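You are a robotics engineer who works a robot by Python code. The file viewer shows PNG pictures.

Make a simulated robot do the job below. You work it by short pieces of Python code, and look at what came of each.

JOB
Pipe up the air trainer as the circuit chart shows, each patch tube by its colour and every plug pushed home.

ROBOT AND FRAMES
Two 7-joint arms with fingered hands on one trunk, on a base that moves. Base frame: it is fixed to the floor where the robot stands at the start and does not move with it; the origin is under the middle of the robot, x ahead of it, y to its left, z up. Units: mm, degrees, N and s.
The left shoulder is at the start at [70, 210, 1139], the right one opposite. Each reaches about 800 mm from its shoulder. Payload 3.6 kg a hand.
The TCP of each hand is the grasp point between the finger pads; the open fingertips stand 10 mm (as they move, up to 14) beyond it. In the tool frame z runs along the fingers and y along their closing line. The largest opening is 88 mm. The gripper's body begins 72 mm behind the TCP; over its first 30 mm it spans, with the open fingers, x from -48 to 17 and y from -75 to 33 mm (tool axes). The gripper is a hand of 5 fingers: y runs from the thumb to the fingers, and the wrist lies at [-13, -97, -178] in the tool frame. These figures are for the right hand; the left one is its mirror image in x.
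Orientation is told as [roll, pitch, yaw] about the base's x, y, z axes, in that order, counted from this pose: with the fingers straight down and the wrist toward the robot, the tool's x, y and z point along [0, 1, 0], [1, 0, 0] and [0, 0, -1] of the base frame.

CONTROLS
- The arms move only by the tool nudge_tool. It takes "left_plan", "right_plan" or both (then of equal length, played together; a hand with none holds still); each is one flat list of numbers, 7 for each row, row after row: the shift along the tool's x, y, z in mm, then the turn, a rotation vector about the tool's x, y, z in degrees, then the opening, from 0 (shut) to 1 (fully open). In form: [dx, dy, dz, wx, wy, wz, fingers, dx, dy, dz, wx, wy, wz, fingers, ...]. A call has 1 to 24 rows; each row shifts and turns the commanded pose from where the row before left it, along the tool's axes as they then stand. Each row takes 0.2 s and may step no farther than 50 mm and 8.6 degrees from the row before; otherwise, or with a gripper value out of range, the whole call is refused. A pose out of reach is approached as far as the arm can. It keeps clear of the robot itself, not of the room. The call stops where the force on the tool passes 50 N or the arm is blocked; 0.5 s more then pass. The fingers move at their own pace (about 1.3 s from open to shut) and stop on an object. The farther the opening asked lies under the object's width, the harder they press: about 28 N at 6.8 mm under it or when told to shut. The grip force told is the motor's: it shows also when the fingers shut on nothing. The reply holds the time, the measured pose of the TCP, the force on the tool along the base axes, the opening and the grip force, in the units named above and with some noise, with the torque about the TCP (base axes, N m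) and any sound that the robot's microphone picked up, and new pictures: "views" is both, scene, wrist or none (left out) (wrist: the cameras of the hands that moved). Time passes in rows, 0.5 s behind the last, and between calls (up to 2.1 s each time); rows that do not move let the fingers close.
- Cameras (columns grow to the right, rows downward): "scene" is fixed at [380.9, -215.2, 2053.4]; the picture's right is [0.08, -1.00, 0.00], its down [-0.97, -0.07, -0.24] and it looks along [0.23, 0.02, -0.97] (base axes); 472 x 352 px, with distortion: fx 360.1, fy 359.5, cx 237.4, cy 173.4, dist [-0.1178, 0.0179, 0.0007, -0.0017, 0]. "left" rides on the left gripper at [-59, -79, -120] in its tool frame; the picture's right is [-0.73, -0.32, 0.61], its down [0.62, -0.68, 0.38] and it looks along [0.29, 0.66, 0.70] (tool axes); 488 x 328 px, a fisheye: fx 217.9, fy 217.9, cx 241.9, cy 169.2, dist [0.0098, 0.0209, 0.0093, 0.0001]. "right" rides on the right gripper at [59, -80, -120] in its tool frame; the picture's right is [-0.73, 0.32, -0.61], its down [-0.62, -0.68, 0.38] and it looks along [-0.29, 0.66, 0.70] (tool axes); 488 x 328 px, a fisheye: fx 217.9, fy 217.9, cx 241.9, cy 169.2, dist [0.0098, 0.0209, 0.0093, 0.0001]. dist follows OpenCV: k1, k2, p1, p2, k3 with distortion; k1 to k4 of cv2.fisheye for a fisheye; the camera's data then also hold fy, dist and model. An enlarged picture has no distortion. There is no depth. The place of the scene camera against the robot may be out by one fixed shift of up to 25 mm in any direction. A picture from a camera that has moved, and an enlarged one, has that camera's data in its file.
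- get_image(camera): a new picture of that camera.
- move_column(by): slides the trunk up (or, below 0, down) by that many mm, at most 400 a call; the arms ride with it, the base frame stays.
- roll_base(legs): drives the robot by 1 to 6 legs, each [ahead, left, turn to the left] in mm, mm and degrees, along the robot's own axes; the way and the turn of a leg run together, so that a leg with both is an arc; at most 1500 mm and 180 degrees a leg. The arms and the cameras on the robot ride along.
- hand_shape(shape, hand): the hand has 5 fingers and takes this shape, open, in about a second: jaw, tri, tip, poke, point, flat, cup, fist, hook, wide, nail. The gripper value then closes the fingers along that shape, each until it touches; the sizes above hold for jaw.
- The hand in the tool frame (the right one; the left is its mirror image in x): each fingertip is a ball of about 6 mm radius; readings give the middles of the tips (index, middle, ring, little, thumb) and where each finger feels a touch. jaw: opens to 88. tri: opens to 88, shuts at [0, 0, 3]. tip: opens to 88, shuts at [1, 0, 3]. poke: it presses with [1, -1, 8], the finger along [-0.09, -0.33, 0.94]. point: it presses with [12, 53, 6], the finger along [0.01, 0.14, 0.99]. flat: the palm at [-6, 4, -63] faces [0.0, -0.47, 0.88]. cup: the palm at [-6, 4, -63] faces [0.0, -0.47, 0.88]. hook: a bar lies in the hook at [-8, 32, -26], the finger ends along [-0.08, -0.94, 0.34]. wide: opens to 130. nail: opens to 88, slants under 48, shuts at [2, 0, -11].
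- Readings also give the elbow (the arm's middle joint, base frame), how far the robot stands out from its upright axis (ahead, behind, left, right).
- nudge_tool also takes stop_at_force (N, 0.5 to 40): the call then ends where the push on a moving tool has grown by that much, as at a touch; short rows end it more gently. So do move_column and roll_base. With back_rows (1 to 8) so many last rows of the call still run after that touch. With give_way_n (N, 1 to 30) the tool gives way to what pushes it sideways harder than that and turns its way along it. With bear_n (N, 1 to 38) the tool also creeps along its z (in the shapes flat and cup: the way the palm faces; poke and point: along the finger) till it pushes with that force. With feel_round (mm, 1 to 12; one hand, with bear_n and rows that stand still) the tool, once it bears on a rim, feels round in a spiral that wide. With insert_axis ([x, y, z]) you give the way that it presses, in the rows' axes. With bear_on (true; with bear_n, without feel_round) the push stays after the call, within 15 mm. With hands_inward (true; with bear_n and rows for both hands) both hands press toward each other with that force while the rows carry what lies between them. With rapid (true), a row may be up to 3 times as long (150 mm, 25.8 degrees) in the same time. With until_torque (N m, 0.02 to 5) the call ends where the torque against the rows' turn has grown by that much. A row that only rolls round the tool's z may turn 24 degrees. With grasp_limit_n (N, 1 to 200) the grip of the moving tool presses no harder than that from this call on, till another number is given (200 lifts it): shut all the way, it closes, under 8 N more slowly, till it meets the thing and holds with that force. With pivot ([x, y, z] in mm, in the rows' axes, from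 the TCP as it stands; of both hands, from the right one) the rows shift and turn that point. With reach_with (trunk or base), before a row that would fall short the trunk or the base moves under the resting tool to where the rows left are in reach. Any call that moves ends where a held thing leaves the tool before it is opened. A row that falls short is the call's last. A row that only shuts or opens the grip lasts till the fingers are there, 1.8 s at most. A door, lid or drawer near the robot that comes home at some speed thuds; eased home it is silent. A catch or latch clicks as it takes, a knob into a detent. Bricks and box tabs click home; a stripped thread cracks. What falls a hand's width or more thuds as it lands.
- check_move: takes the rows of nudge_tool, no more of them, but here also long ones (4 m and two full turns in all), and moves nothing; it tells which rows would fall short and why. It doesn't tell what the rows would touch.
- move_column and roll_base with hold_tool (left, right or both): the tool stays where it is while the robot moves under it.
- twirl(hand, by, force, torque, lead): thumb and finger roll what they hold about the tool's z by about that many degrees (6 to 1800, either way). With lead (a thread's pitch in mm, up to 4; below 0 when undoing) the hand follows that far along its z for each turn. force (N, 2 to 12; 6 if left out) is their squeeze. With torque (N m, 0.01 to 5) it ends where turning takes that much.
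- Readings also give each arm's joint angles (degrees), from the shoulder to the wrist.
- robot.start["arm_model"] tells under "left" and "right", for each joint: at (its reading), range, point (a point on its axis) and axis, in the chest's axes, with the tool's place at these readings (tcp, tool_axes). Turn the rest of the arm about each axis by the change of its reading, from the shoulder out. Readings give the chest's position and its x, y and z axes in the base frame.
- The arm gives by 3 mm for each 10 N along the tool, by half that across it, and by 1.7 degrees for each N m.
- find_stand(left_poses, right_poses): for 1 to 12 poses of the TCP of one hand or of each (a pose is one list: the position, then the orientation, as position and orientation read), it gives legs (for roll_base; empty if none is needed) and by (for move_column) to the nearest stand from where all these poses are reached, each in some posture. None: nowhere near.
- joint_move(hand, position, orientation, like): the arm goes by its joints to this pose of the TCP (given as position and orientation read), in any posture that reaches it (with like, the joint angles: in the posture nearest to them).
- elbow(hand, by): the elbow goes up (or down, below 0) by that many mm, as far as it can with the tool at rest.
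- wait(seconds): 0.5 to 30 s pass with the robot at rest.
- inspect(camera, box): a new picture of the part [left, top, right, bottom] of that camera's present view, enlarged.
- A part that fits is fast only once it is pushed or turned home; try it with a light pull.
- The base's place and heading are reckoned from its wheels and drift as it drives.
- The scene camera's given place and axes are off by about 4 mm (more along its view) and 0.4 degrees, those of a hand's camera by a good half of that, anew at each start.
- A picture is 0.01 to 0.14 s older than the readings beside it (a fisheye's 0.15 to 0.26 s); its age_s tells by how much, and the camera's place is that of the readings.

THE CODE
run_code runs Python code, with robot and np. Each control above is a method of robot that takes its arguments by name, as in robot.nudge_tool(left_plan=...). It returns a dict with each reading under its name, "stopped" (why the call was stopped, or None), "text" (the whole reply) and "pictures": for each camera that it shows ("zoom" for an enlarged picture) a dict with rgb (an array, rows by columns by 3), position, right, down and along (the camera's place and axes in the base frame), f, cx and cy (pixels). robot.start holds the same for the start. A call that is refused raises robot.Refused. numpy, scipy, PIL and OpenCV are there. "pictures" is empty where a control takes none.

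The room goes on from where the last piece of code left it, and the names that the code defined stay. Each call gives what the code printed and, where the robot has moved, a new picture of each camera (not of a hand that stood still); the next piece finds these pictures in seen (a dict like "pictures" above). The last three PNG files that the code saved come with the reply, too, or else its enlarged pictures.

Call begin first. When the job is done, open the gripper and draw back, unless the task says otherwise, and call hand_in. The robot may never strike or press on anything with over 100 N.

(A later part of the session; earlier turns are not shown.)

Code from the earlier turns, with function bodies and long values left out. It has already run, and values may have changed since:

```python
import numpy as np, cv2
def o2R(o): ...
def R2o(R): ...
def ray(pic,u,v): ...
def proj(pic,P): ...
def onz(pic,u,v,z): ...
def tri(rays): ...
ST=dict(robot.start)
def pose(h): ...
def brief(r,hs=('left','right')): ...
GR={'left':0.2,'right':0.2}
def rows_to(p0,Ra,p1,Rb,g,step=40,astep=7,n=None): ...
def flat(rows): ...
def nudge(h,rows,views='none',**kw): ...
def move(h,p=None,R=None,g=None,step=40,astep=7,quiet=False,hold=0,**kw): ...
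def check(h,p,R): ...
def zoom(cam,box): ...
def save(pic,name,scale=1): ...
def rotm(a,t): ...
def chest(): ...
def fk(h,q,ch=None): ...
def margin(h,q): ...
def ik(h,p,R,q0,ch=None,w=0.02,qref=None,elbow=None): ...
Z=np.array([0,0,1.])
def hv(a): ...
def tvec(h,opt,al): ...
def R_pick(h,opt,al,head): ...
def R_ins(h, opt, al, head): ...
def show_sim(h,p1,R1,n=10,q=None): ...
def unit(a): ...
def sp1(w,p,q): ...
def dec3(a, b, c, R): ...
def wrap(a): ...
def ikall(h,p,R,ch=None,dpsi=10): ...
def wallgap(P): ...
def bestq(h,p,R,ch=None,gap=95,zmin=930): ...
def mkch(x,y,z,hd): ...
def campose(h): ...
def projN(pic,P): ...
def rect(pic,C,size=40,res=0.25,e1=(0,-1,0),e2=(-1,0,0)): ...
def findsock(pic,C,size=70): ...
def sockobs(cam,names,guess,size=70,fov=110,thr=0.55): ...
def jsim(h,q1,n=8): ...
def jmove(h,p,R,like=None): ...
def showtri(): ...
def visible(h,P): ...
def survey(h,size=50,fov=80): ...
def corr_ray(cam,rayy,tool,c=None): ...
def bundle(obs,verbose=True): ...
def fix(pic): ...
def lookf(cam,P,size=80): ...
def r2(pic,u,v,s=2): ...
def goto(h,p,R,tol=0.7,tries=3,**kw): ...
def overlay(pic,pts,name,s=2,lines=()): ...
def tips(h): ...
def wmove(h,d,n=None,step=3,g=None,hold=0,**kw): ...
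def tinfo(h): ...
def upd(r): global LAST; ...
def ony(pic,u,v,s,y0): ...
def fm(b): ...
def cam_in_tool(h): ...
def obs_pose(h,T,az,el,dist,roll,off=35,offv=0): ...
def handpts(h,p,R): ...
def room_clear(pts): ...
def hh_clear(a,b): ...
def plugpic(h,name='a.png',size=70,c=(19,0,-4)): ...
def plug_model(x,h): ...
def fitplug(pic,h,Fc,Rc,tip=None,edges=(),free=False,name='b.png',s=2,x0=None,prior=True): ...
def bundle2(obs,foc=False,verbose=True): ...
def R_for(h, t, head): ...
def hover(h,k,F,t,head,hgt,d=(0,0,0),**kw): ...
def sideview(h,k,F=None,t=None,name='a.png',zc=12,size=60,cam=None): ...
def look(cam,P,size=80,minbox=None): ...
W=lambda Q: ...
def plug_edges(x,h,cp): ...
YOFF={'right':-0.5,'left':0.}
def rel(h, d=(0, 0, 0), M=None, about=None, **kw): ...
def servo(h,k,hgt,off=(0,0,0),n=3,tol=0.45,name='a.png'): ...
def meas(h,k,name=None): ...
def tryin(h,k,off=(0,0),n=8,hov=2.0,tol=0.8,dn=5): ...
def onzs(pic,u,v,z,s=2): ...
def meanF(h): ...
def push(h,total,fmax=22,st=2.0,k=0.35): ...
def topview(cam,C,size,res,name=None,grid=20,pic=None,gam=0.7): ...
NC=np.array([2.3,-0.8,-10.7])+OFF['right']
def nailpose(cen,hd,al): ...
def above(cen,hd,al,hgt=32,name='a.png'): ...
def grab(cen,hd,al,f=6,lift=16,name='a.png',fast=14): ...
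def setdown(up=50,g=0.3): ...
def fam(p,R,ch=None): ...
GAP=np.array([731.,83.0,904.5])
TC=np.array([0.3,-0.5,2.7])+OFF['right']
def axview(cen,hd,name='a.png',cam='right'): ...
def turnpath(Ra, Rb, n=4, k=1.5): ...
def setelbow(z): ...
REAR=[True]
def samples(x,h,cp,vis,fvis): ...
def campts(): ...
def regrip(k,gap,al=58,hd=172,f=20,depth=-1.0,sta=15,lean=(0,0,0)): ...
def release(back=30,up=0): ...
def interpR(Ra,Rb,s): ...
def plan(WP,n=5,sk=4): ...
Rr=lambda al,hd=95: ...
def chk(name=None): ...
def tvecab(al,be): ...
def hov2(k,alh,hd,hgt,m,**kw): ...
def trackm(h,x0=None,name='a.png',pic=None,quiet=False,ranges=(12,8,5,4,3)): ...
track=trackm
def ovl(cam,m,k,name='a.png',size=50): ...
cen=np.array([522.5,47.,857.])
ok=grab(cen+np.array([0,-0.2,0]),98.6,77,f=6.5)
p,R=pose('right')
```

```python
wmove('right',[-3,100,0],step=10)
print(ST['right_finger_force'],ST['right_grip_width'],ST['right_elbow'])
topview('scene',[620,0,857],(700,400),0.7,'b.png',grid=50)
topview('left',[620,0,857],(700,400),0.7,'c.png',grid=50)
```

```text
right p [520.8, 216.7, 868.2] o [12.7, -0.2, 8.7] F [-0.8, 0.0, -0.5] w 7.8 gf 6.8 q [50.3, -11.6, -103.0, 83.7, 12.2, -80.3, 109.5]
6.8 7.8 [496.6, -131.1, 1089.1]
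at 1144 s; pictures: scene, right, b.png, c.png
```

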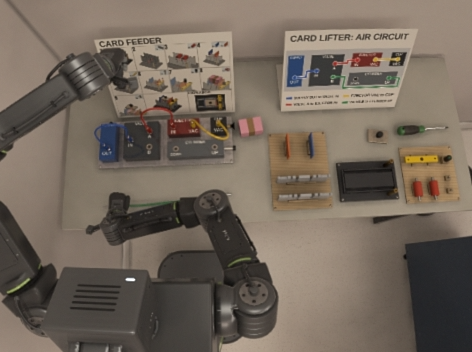

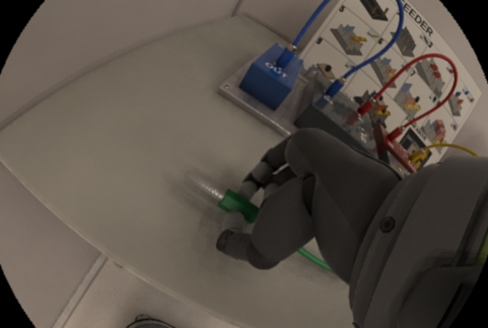

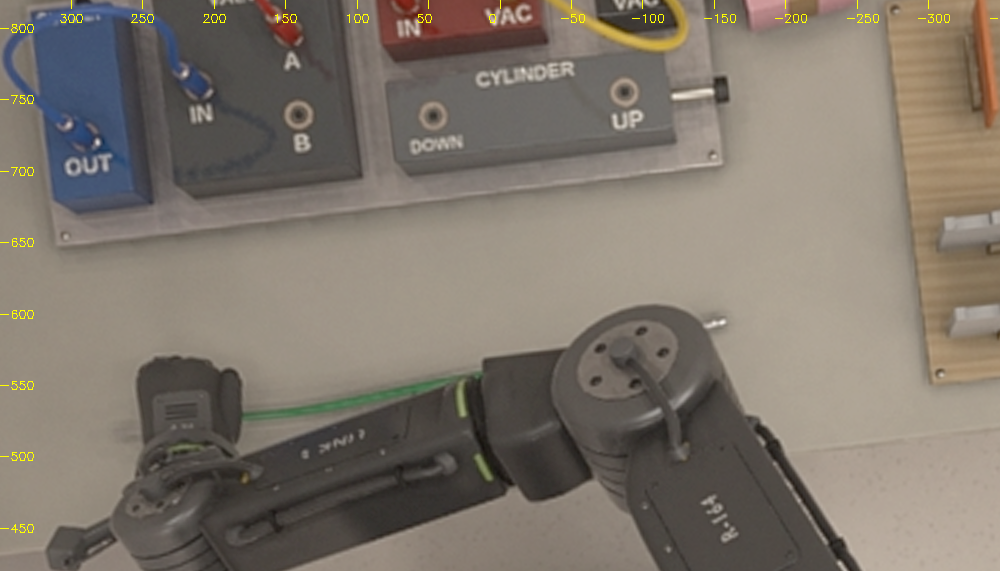

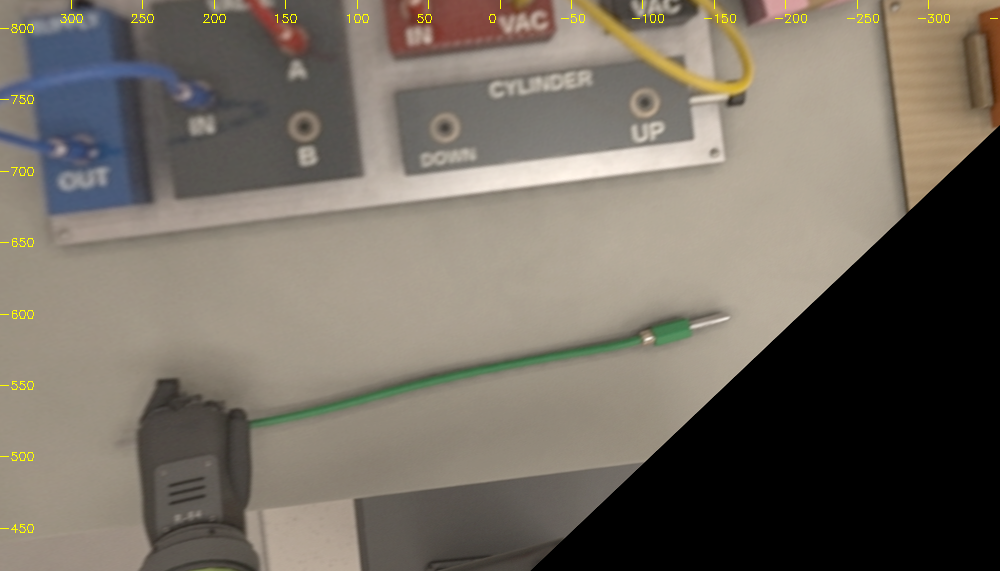

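```python
REAR[0]=True
m=track('right',[17,-1.8,-7.5,78,0,12],name='a.png')
print(m['Fw'],m['axis'])
p,R=pose('right')
Rt=R_pick('right','C',80,95)
pt=GAP-Rt@NC
WP=[(p+[40,-60,15],R),(np.array([620,110,915.]),interpR(R,Rt,.5)),(np.array([690,90,935.]),Rt),(pt+[0,0,28],Rt),(pt,Rt)]
plan(WP,n=4,sk=4)
```

```text
plug x [15.38 -0.69 -6.22 78.5   1.62 15.95] score 0.65 tip [44.76  0.16 -0.24] ym -1.2
[518.39 231.33 876.98] [-0.12  0.99  0.02]
every row is in reach

[560.8 156.7 883.2] [12.7 -0.2  8.7] cam [ 472.25  176.86 1021.62] wrist [ 472.16   90.72 1053.65]
    6 [  5. -12. -52.  95. -24. -74.  53.] [ 320. -151.  992.]
    6 [ -0. -17. -46.  95. -28. -71.  45.] [ 291. -131.  997.]
    1 [  -6.  -22.  -41.   95.  148.   67. -142.] [ 265. -110. 1007.]
    1 [  60.   -0. -106.   95. -162.   78.  -67.] [ 540. -185. 1123.]
    8 [  73.   -6. -119.   95. -153.   72.  -53.] [ 562. -156. 1183.]
    8 [  85.  -14. -131.   95. -145.   64.  -39.] [ 562. -116. 1240.]
[620. 110. 915.] [11.35 -0.08  6.85] cam [ 532.05  136.27 1052.78] wrist [ 529.16   50.96 1086.83]
    1 [ 11. -10. -44. 100. -17. -80.  45.] [ 352. -162.  995.]
    1 [  1. -21. -33. 100. -26. -74.  30.] [ 300. -112. 1006.]
    4 [  65.    9. -101.  100.   23.  -76.  107.] [ 561. -233. 1150.]
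    12 [  79.    4. -116.  100.   32.  -69.  121.] [ 582. -206. 1215.]
    17 [  92.   -4. -130.  100.   38.  -60.  136.] [ 583. -166. 1275.]
    5 [ 102.  -15. -142.  100.   42.  -50.  150.] [ 563. -116. 1324.]
[690.  90. 935.] [10.  0.  5.] cam [ 602.85  122.34 1072.  ] wrist [ 597.18   38.   1108.04]
    1 [ 20. -11. -36.  93. -13. -80.  40.] [ 397. -153. 1012.]
    1 [ 47.  10. -72.  93.  15. -79.  77.] [ 517. -242. 1084.]
    6 [  61.   12.  -89.   93. -155.   74.  -88.] [ 555. -249. 1140.]
    14 [  76.   10. -106.   93. -146.   67.  -75.] [ 581. -238. 1202.]
    23 [  89.    5. -122.   93. -138.   58.  -62.] [ 590. -210. 1263.]
    10 [ 100.   -4. -136.   93. -133.   47.  -48.] [ 582. -167. 1315.]
[731.65  81.31 923.36] [10.  0.  5.] cam [ 644.5   113.65 1060.35] wrist [ 638.83   29.31 1096.4 ]
    6 [ 24. -13. -30.  84. -11. -74.  36.] [ 416. -146. 1024.]
    5 [ 31.  -2. -44.  84.  -0. -76.  50.] [ 457. -191. 1035.]
    10 [ 54.  11. -77.  84.  21. -71.  78.] [ 537. -244. 1109.]
    16 [ 67.  12. -94.  84.  31. -65.  91.] [ 567. -246. 1163.]
    24 [  80.    9. -112.   84.   39.  -57.  104.] [ 585. -230. 1220.]
    18 [  91.    2. -128.   84.   46.  -48.  117.] [ 589. -198. 1273.]
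    3 [ 100.   -7. -143.   84.   51.  -37.  130.] [ 578. -155. 1315.]
[731.65  81.31 895.36] [10.  0.  5.] cam [ 644.5   113.65 1032.35] wrist [ 638.83   29.31 1068.4 ]
    9 [ 22. -14. -28.  80. -13. -69.  35.] [ 407. -142. 1020.]
    10 [ 29.  -3. -43.  80.  -3. -71.  49.] [ 445. -186. 1028.]
    13 [ 50.   9. -75.  80.  18. -67.  77.] [ 525. -239. 1094.]
    18 [ 63.  11. -93.  80.  27. -62.  90.] [ 557. -241. 1143.]
    25 [  75.    8. -111.   80.   36.  -55.  103.] [ 579. -227. 1196.]
    19 [  86.    2. -128.   80.   42.  -47.  116.] [ 586. -197. 1246.]
    4 [  95.   -7. -143.   80.   47.  -38.  130.] [ 580. -155. 1287.]
at 1144 s; pictures: scene, a.png
```

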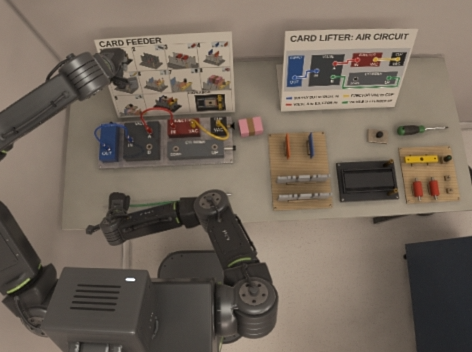

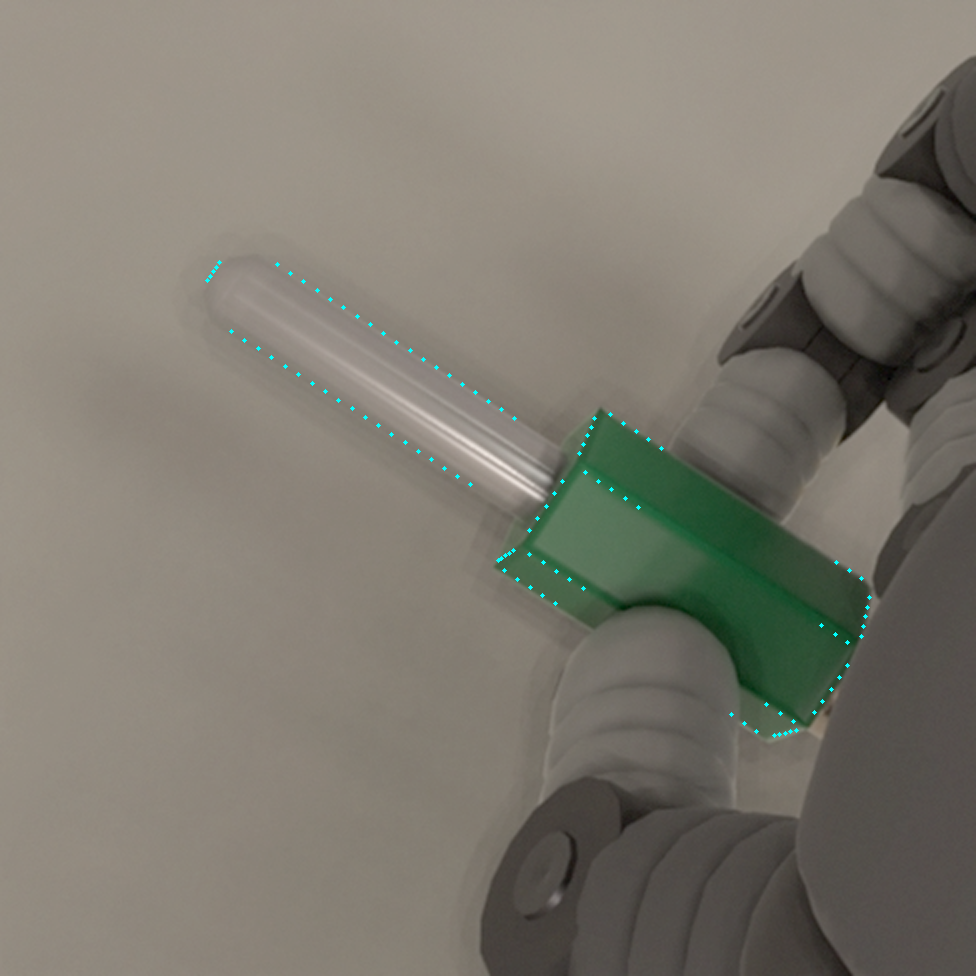

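```python
p,R=pose('right')
WP=[(np.array([590,190,895.]),R),(np.array([650,150,928.]),interpR(R,Rt,.6)),(np.array([700,110,932.]),Rt)]
plan(WP+[(pt+[0,0,28],Rt)],n=4,sk=60)
for pb,Rb in WP:
    r=move('right',pb,Rb,step=12,astep=4)
    if r['stopped'] or ST['right_finger_force']<4: break
setelbow(1230)
goto('right',pt+[0,0,28],Rt,tries=2,step=10)
m=track('right',name='a.png');print(m['Fw'],m['axis'])
topview('left',[660,20,880],(440,320),0.44,'c.png',grid=50)
```

```text
every row is in reach

[590. 190. 895.] [12.7 -0.2  8.7] cam [ 501.45  210.16 1033.42] wrist [ 501.36  124.02 1065.45]
    5 [ 13. -17. -51.  86. -22. -74.  54.] [ 353. -122. 1009.]
[650. 150. 928.] [11.08 -0.06  6.48] cam [ 562.19  177.49 1065.64] wrist [ 558.75   92.36 1100.08]
    2 [ 19. -15. -44.  88. -17. -79.  48.] [ 388. -130. 1017.]
[700. 110. 932.] [10.  0.  5.] cam [ 612.85  142.34 1069.  ] wrist [ 607.18   58.   1105.04]
    3 [ 22. -14. -36.  86. -14. -78.  42.] [ 408. -139. 1022.]
[731.65  81.31 923.36] [10.  0.  5.] cam [ 644.5   113.65 1060.35] wrist [ 638.83   29.31 1096.4 ]
    6 [ 24. -13. -30.  84. -11. -74.  36.] [ 416. -146. 1024.]
right p [588.9, 190.4, 896.6] o [12.8, -0.3, 8.7] F [-0.2, -0.2, 0.5] w 7.5 gf 6.6 q [50.7, -4.1, -91.7, 86.3, 12.8, -78.0, 97.3]
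   err [-1.1  0.4  1.6] ang 0.14
right p [650.5, 149.8, 927.6] o [11.5, -0.4, 6.3] F [-1.3, 0.2, 0.0] w 7.5 gf 6.5 q [55.1, 2.5, -86.0, 89.1, 18.1, -78.5, 91.6]
   err [ 0.5 -0.2 -0.4] ang 0.57
right p [699.1, 110.1, 932.4] o [9.8, 0.5, 4.8] F [0.7, -0.2, -0.3] w 7.5 gf 6.3 q [57.9, 7.8, -83.6, 87.2, 22.9, -75.1, 86.7]
   err [-0.9  0.1  0.4] ang 0.57
   elbow [583.1, -207.4, 1232.6] [82.9, 3.9, -114.3, 87.5, 40.9, -61.3, 110.8]
right p [729.3, 83.3, 924.1] o [10.4, 0.2, 5.4] F [-0.5, -1.1, 0.3] w 7.8 gf 6.3 q [82.6, 7.9, -115.4, 84.9, 40.3, -55.3, 107.3]
   err [-2.35  1.99  0.74] elbow [587.7, -227.8, 1230.9] gap 701
   plug x [15.25 -1.24 -7.   83.9  -1.75 11.68] score 0.74 tip [45.06 -2.16 -3.81] ym -1.0999999999999999
[730.04  95.98 931.43] [-0.12  0.99  0.07]
at 1153 s; pictures: scene, right, a.png, c.png
```

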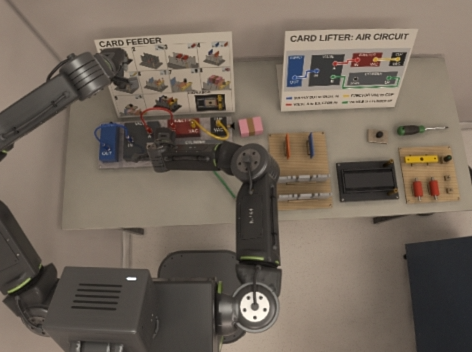

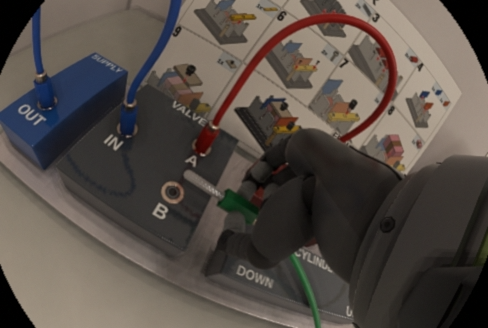

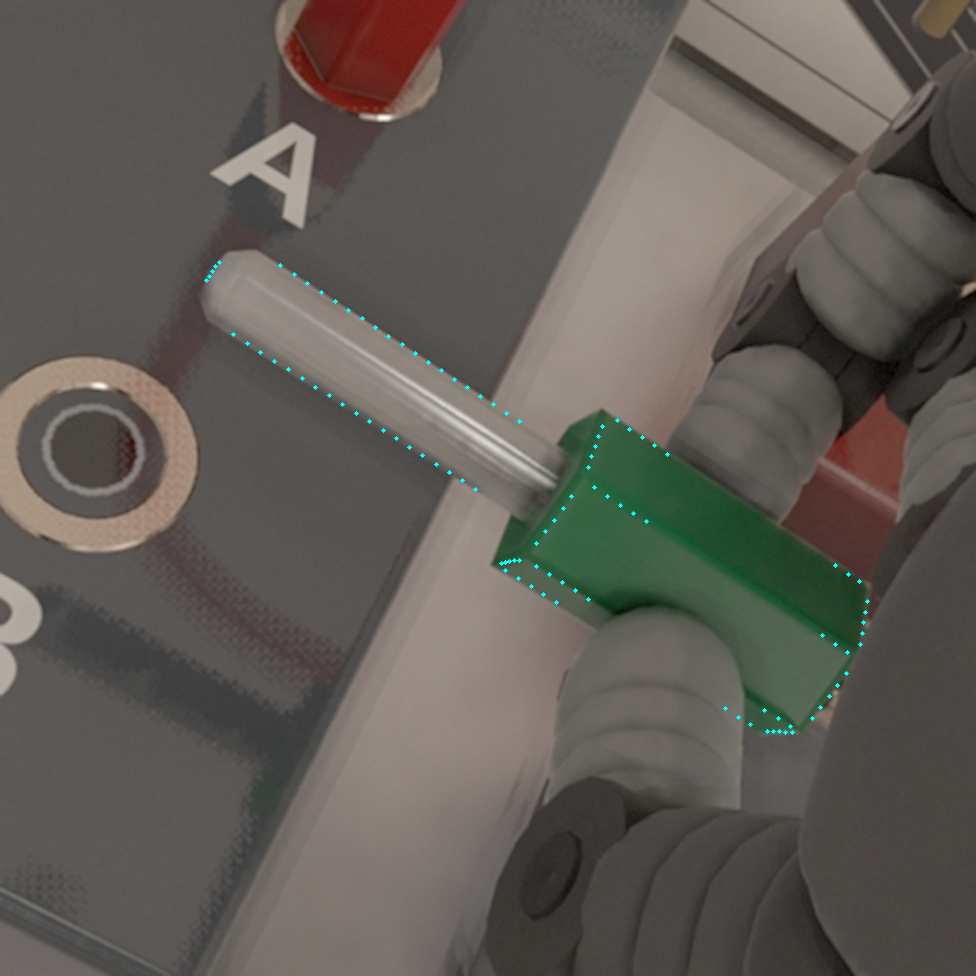

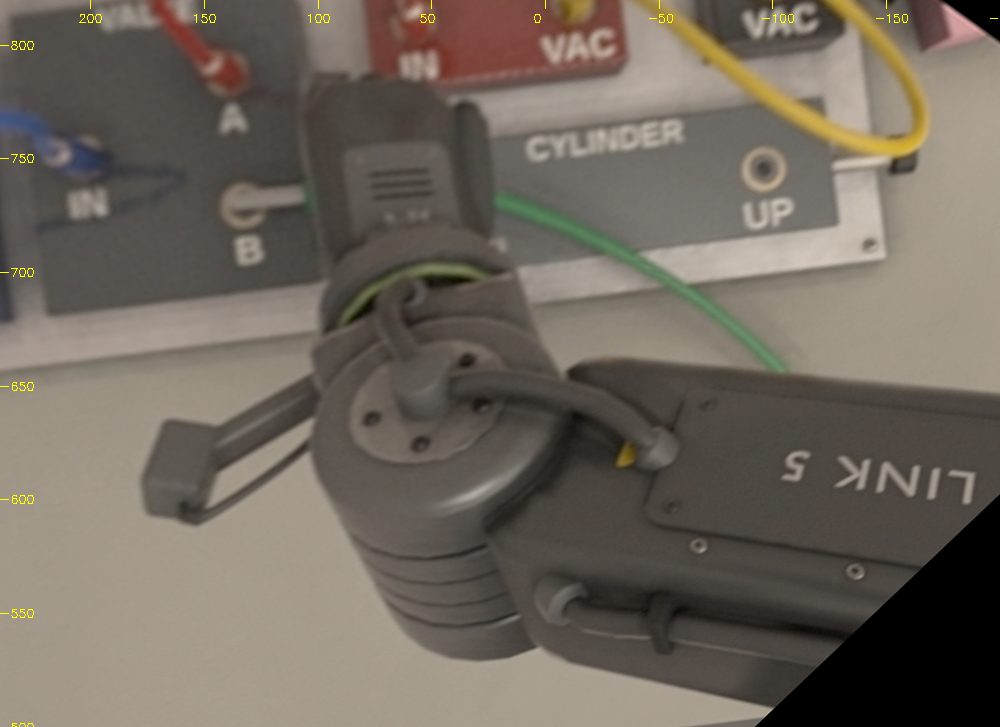

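```python
c0=m['Fw']-13*m['axis']
rel('right',np.array([731,83.5,916])-c0,rotm(Z,np.radians(-9)),c0)
m=track('right',name=None);print(m['Fw']-13*m['axis'],m['axis'])
r=wmove('right',[0,0,-18],step=1.3,stop_at_force=2)
tinfo('right')
m=track('right',name='a.png');print(m['Fw']-13*m['axis'],m['axis'])
```

```text
plug x [15.24 -1.45 -6.84 82.37 -1.75 12.12] score 0.78 tip [44.96 -2.36 -2.86] ym -1.2000000000000004
[730.47  82.98 918.67] [0.03 1.   0.04]
right p [731.1, 82.7, 894.0] o [10.1, 0.1, -3.6] F [-0.2, 0.9, 0.4] w 8.3 gf 6.6 q [77.7, 4.4, -115.5, 79.5, 37.6, -60.3, 114.9]
STOPPED stopped in row 14 (right hand): the force on the tool changed by as much as was asked; the commanded pose now lies on the row's line, as far along as the tool got
   touch [[3.6, 5.1, -11.1], None, None, None, [2.1, -8.1, -10.4]] tips [[2.3, 8.8, -9.7], [2.1, -12.5, -12.3]]
   plug x [15.27 -1.27 -6.76 79.39 -2.25 11.53] score 0.75 tip [44.73 -2.45 -1.24] ym -1.2
[731.18  84.49 902.95] [ 0.02  1.   -0.01]
at 1158 s; pictures: scene, right, a.png
```

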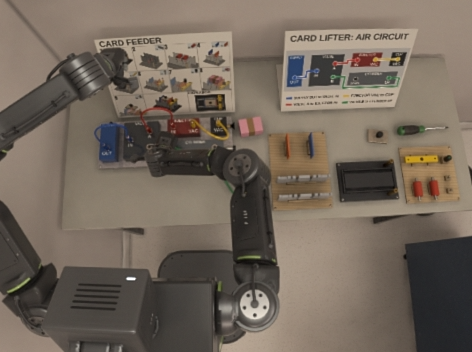

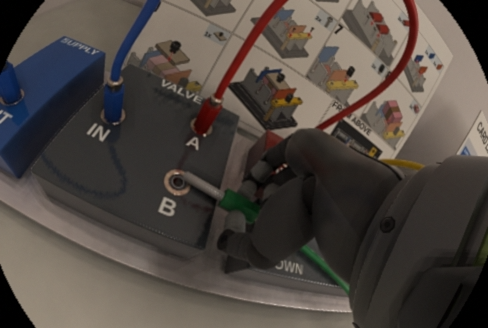

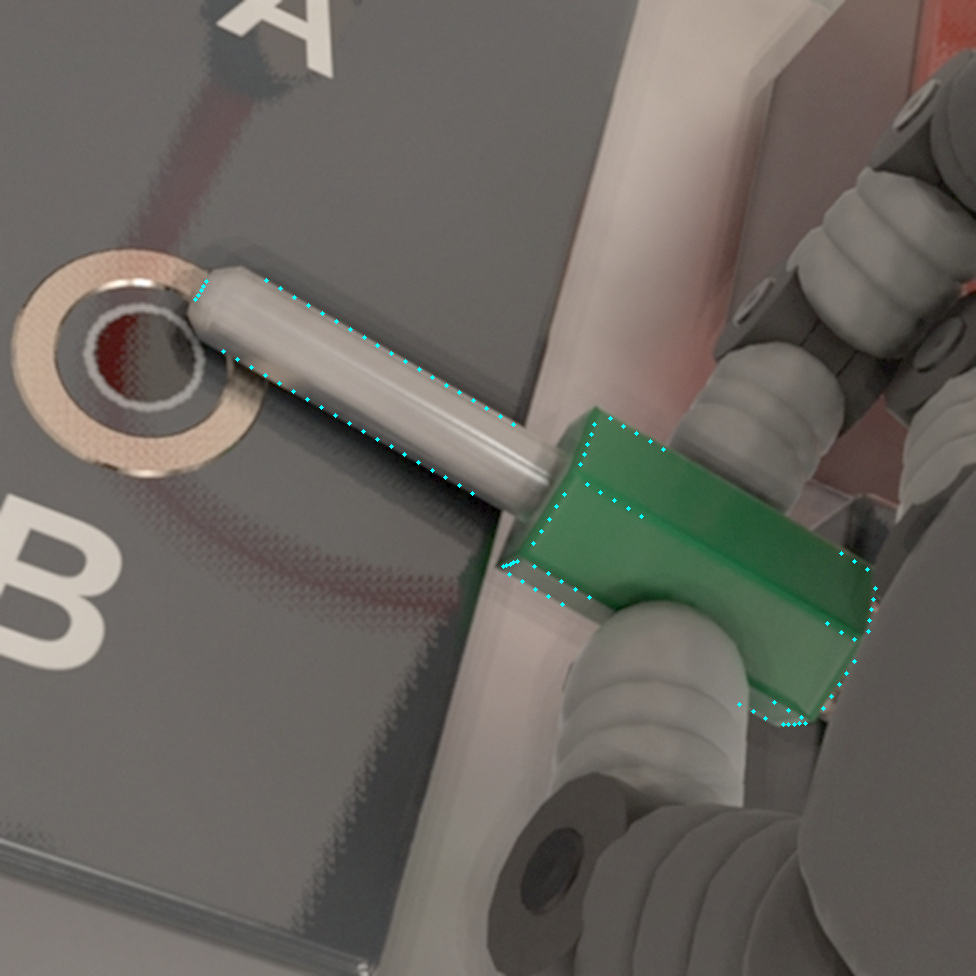

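```python
wmove('right',[0,0,0.5],g=0.25,n=1,hold=3)
tinfo('right')
wmove('right',[0,0,24],step=6)
wmove('right',[-12,0,22],step=8)
cen=np.array([731,84,903.]);hd=88
axview(cen,hd,'a.png')
```

```text
right p [730.3, 82.2, 894.0] o [10.1, 0.0, -3.6] F [0.2, 0.3, -0.1] w 22.3 gf 0.0 q [77.7, 4.3, -115.5, 79.4, 37.6, -60.3, 114.9]
   touch None tips [[2.1, 16.4, -9.5], [1.9, -18.0, -11.0]]
right p [729.7, 80.6, 917.2] o [10.2, -0.1, -3.7] F [-0.1, 0.2, -0.8] w 22.3 gf 0.0 q [80.1, 5.8, -113.7, 83.1, 39.3, -62.7, 113.8]
right p [718.0, 82.6, 940.7] o [10.2, -0.1, -3.7] F [0.1, -0.2, 1.8] w 22.3 gf 0.0 q [82.8, 6.7, -113.0, 88.1, 40.7, -65.9, 115.2]
at 1162 s; pictures: scene, right, a.png
```

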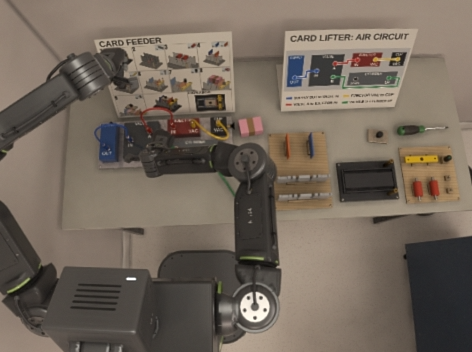

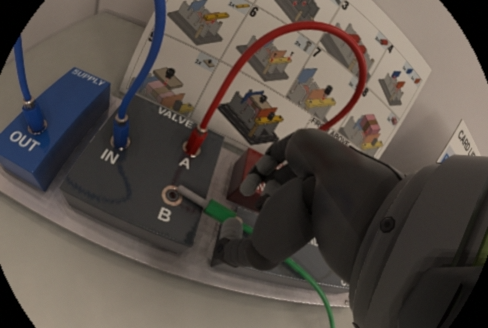

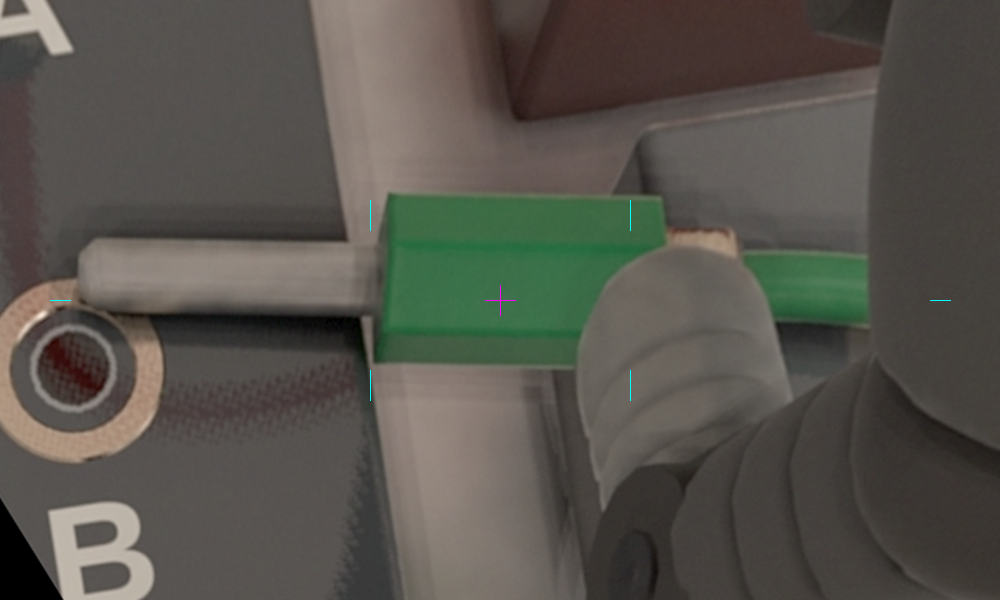

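```python
upd(robot.hand_shape(shape='tip',hand='right'));GR['right']=0.33
wmove('right',[0,0,0],n=1,hold=3)
cen=np.array([732.2,82.7,904.5]);hd=88
Rg=R_pick('right','C',65,hd);pg=cen-Rg@TC+[0,0,-6]
print(TC,pg)
goto('right',pg+[0,0,26],Rg,tries=2,step=8,astep=4)
axview(cen,hd,'a.png');tinfo('right')
```

```text
right p [717.9, 82.7, 940.7] o [10.1, -0.1, -3.7] F [-0.3, -0.7, 0.7] w 29.1 gf 0.0 q [82.8, 6.6, -113.1, 88.1, 40.8, -65.8, 115.2]
[ 1.3 -0.2  4.7] [732.29  79.53 902.21]
right p [731.5, 77.7, 930.2] o [25.1, -0.2, -1.6] F [0.2, 0.5, 1.0] w 29.1 gf 0.2 q [76.9, 15.7, -110.4, 90.5, 27.0, -51.7, 122.4]
   err [-0.79 -1.83  1.99] elbow [579.9, -270.6, 1207.9] gap 743
   touch None tips [[-0.5, 20.5, 2.7], [-0.7, -21.8, 2.7]]
at 1167 s; pictures: scene, right, a.png
```

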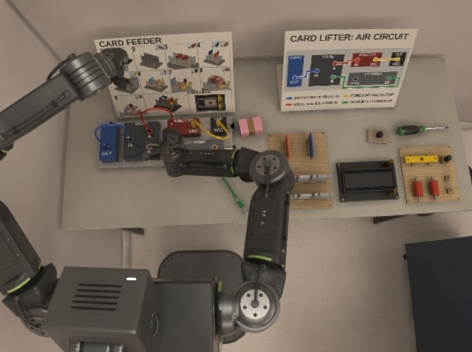

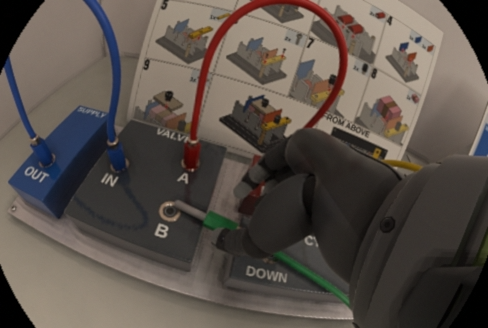

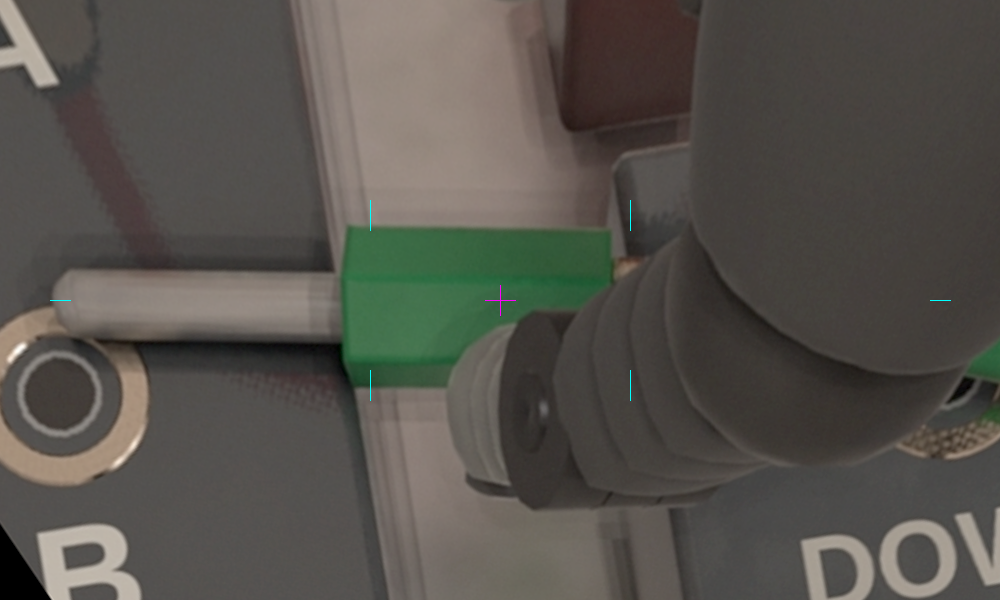

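```python
cen=np.array([731.8,84.2,904.5]);pg=cen-Rg@TC+[0,0,-6]
goto('right',pg+[0,0,12],Rg,tries=2,step=6,tol=1.0)
p1,_=pose('right');d=pg-p1
r=wmove('right',d,step=1.5,stop_at_force=3);tinfo('right');print(pose('right')[0]-pg)
if not r['stopped']:
    r=wmove('right',[0,0,0],g=0.0,n=1,hold=3,grasp_limit_n=8);tinfo('right')
REAR[0]=False;YOFF['right']=2.0;plugpic.__defaults__=('a.png',72,(22,3,-16))
plugpic('right','a.png',90,(10,0,-4))
```

```text
right p [732.0, 81.4, 915.3] o [25.0, 0.3, -2.2] F [0.1, -0.3, 1.0] w 29.1 gf 0.1 q [75.5, 13.9, -111.3, 87.4, 26.6, -50.6, 123.3]
   err [0.11 0.37 1.09] elbow [577.7, -261.1, 1200.1] gap 733
right p [732.5, 82.0, 902.5] o [25.0, 0.3, -2.1] F [0.1, -0.3, 0.8] w 29.1 gf 0.1 q [73.8, 13.5, -111.3, 85.7, 25.2, -49.7, 123.4]
   touch None tips [[-0.5, 20.5, 2.7], [-0.7, -21.8, 2.7]]
[0.61 0.97 0.29]
right p [732.4, 81.9, 902.2] o [25.0, 0.3, -2.3] F [0.8, -0.2, 0.5] w 4.8 gf 3.8 q [73.8, 13.6, -111.3, 85.8, 25.1, -49.7, 123.5]
   touch [[1.7, 11.5, -16.2], None, None, None, [-0.8, -6.2, -14.9]] tips [[0.8, 4.8, 1.7], [-0.2, -5.5, 1.2]]
at 1174 s; pictures: scene, right, a.png
```

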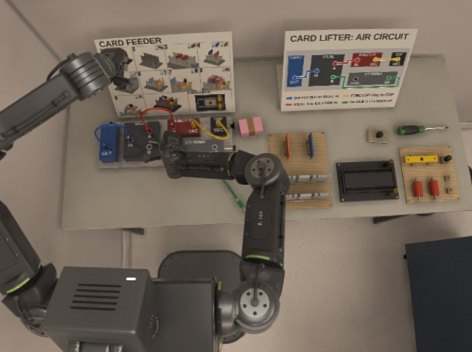

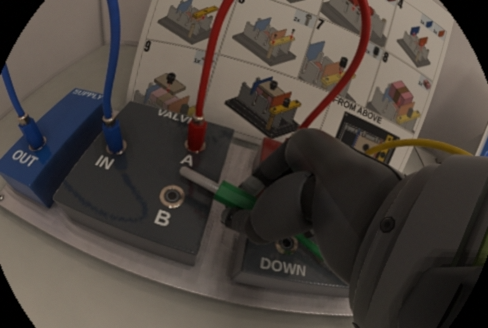

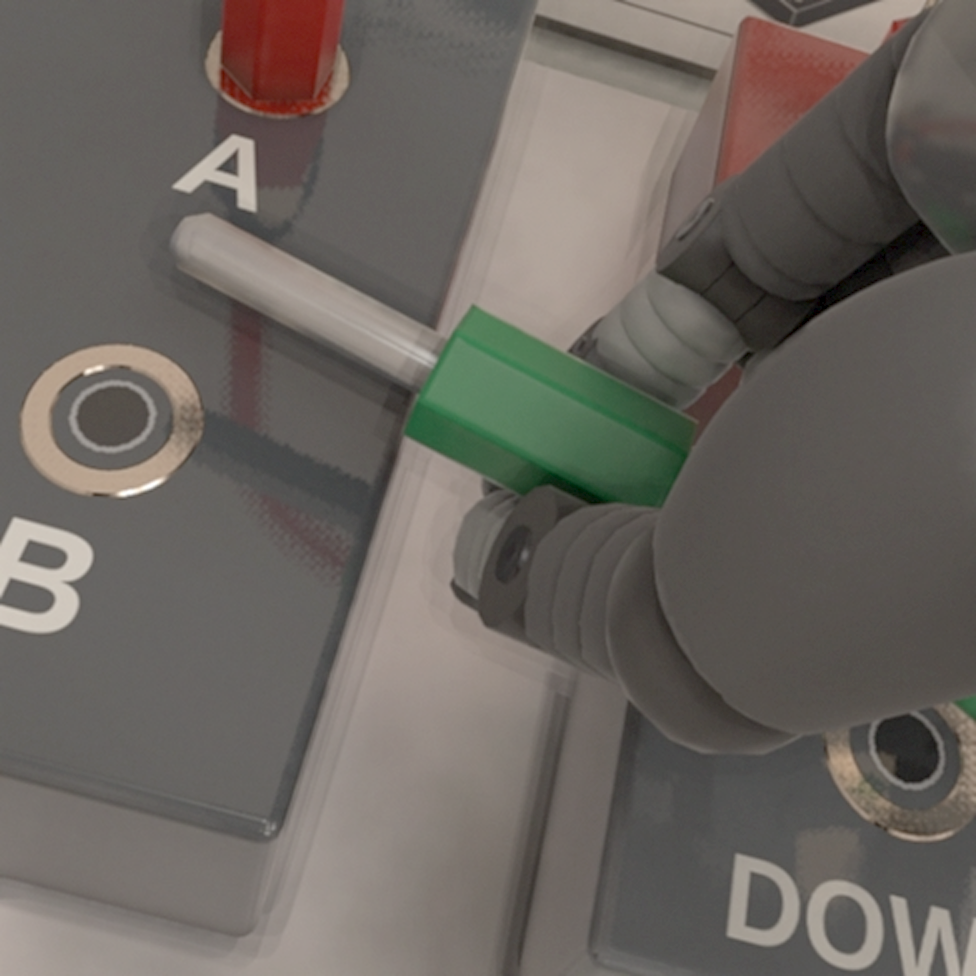

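```python
r=wmove('right',[0,0,0],g=0.0,n=1,hold=3,grasp_limit_n=16);tinfo('right')
wmove('right',[0,0,25],step=6);tinfo('right')
m=track('right',[14,3,-19,70,3,0],name='a.png');print(m['Fw'],m['axis'])
```

```text
right p [732.4, 81.9, 902.2] o [25.0, 0.3, -2.3] F [-0.3, -0.2, 0.2] w 3.3 gf 7.8 q [73.8, 13.6, -111.3, 85.8, 25.1, -49.7, 123.5]
   touch [[3.3, 8.7, -13.6], None, None, None, [1.1, -5.3, -15.0]] tips [[0.5, 4.3, 2.5], [0.7, -4.3, 0.5]]
right p [733.8, 81.2, 926.9] o [25.0, 0.3, -2.3] F [-0.2, 0.5, -0.5] w 3.3 gf 7.2 q [77.5, 14.6, -111.3, 89.5, 28.3, -51.4, 123.1]
   touch [[3.3, 9.3, -15.2], None, None, None, [1.0, -5.9, -15.2]] tips [[0.5, 4.3, 2.5], [0.7, -4.3, 0.5]]
   plug x [ 11.25   3.88 -12.96  71.49   0.47  -0.24] score 0.60 tip [39.7   4.13 -3.43] ym 3.7
[738.3   84.64 942.58] [0.05 0.99 0.11]
at 1176 s; pictures: scene, right, a.png
```

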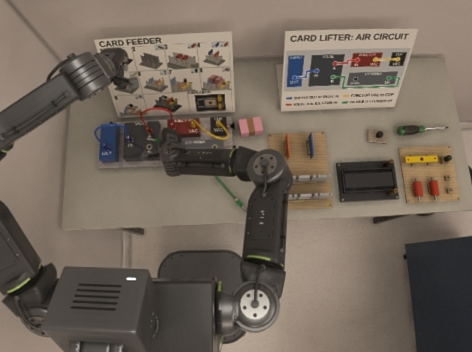

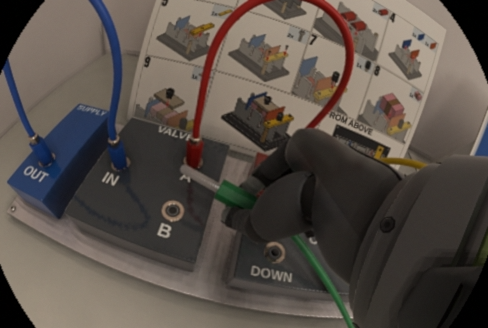

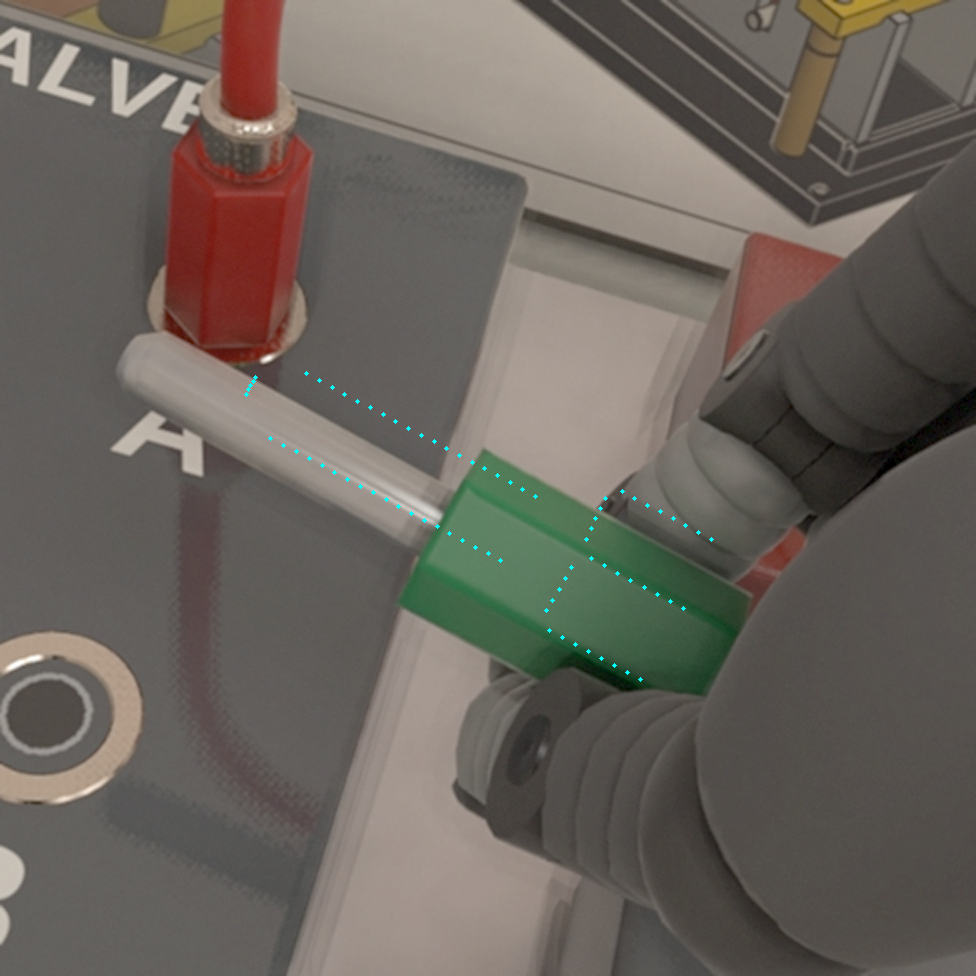

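```python
m=track('right',[20,3,-11,70,3,0],name='a.png');print(m['Fw'],m['axis'])
pa,Ra=pose('right')
Rb=R_ins('right','C',78,172)
Rs,e=turnpath(Ra,Rb);print(e)
Ps=[[700,100,975],[700,115,1000],[712,122,1005],[722,125,995]]
setelbow(1030)
plan(list(zip(Ps,Rs)),n=5,sk=5)
```

```text
plug x [19.74  1.75 -8.24 85.07 -7.72 31.84] score 0.78 tip [49.36 -2.27 -5.69] ym 3.7
[736.54  94.4  941.91] [-0.1   0.93  0.34]
[ -81.67  -10.01 -113.65]
   elbow [457.0, -233.5, 1029.6] [30.5, 5.4, -47.6, 89.2, 5.7, -67.2, 67.3]
every row is in reach

[700. 100. 975.] [ 18.26 -32.58  -1.12] cam [ 553.55  122.59 1048.84] wrist [ 528.14   35.23 1061.79]
    14 [  6.  -9. -41.  99. -44. -50.  57.] [ 333. -170.  990.]
    8 [   2.  -15.  -35.   99.  135.   44. -130.] [ 308. -144.  994.]
    16 [ 23.   5. -60.  99. -37. -65.  78.] [ 420. -231. 1010.]
    7 [ 37.  11. -76.  99. 151.  73. -88.] [ 479. -252. 1047.]
    0 [  97.  -12. -143.   99.   18.  -81.  161.] [ 572. -130. 1299.]
[ 700.  115. 1000.] [-24.7  -58.43  34.13] cam [538.02 138.97 975.54] wrist [ 504.98   58.39 1004.88]
    15 [  6.  -7. -47.  89. -92. -38.  73.] [ 331. -176.  989.]
    10 [   1.  -12.  -41.   89.   81.   31. -106.] [ 305. -155.  991.]
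    21 [ 24.   4. -69.  89. -73. -60.  76.] [ 416. -220. 1008.]
    8 [ 37.   7. -84.  89. 119.  73. -98.] [ 472. -230. 1041.]
[ 712.  122. 1005.] [-75.72 -39.41  75.15] cam [565.24 113.13 928.89] wrist [519.96  58.26 987.07]
    13 [   7.   -9.  -44.   84. -111.  -28.   54.] [ 333. -166.  991.]
    8 [   2.  -14.  -37.   84.   55.   22. -118.] [ 310. -145.  994.]
    24 [ 22.   2. -66.  84. -85. -49.  50.] [ 411. -212. 1007.]
    19 [  35.    6.  -82.   84.  108.   62. -127.] [ 464. -224. 1036.]
    0 [  54.    4. -106.   84.  -54.  -80.   63.] [ 528. -211. 1100.]
[722. 125. 995.] [-78.  -0.  82.] cam [573.35  61.07 959.99] wrist [ 538.76   52.8  1044.72]
    11 [  8. -12. -40.  92. -38. -30. -50.] [ 339. -155.  995.]
    5 [  4. -17. -34.  92. 147.  25. 117.] [ 315. -131. 1000.]
    28 [ 30.   5. -67.  92. -39. -48. -13.] [ 448. -225. 1025.]
    0 [  51.    9.  -92.   92.  149.   61. -171.] [ 523. -236. 1091.]
    10 [  71.    4. -116.   92.  -20.  -71.   30.] [ 570. -207. 1176.]
    4 [  93.  -14. -143.   92.   -1.  -76.   60.] [ 569. -121. 1278.]
at 1178 s; pictures: scene, a.png
```

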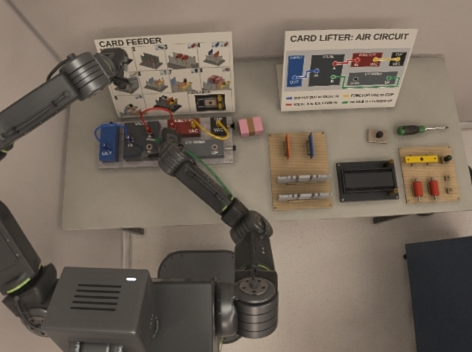

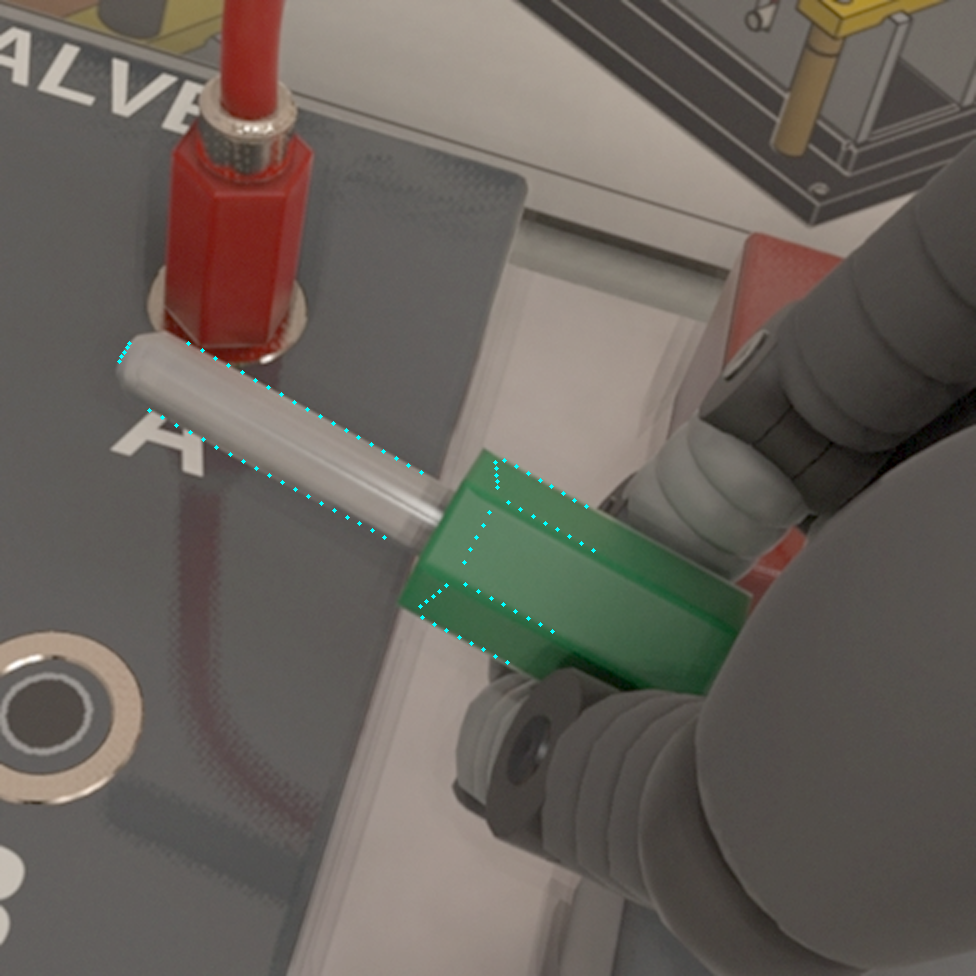

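```python
for i,(pb,Rb_) in enumerate(zip(Ps,Rs)):
    r=move('right',np.array(pb,float),Rb_,step=10,astep=5);tinfo('right')
    if r['stopped'] or not ST.get('right_touch'): break
    if i==1: topview('left',[660,20,880],(440,320),0.44,'b.png',grid=50)
plugpic('right','a.png')
topview('left',[660,20,880],(440,320),0.44,'c.png',grid=50)
```

```text
right p [698.0, 99.8, 975.3] o [18.0, -32.7, -1.1] F [0.1, 0.2, -0.1] w 3.2 gf 6.9 q [22.7, 5.1, -60.0, 100.0, -37.5, -65.1, 77.4]
   err [-2.  -0.2  0.3] ang 0.28
   touch [[2.5, 9.6, -15.3], None, None, None, [0.9, -6.0, -15.0]] tips [[0.5, 4.3, 2.5], [1.3, -4.3, 1.1]]
right p [700.5, 115.0, 999.3] o [-24.3, -58.4, 33.9] F [0.4, 0.2, 0.1] w 3.2 gf 7.2 q [27.7, 5.2, -73.7, 89.9, -69.2, -64.3, 77.9]
   err [ 0.5  0.  -0.7] ang 0.24
   touch [[2.9, 10.4, -15.1], None, None, None, [1.5, -5.4, -13.9]] tips [[0.5, 4.3, 2.5], [1.3, -4.3, 1.1]]
right p [711.7, 122.4, 1006.1] o [-75.8, -39.5, 75.0] F [1.0, -0.4, 0.6] w 3.2 gf 7.6 q [34.5, 5.5, -81.1, 84.2, -72.7, -61.8, 52.0]
   err [-0.3  0.4  1.1] ang 0.23
   touch [[2.6, 9.7, -15.0], None, None, None, [1.2, -6.6, -14.9]] tips [[0.5, 4.3, 2.5], [1.3, -4.3, 1.1]]
right p [721.9, 124.3, 993.8] o [-78.0, 0.5, 82.3] F [0.0, -0.5, 0.4] w 3.2 gf 7.3 q [45.4, 8.9, -85.5, 92.5, -33.6, -58.5, 2.4]
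   err [-0.1 -0.7 -1.2] ang 0.58
   touch [[4.0, 10.2, -14.7], None, None, None, [1.2, -5.0, -14.3]] tips [[1.3, 4.3, 2.2], [1.4, -2.6, 0.2]]
at 1187 s; pictures: scene, right, b.png, a.png, c.png
```

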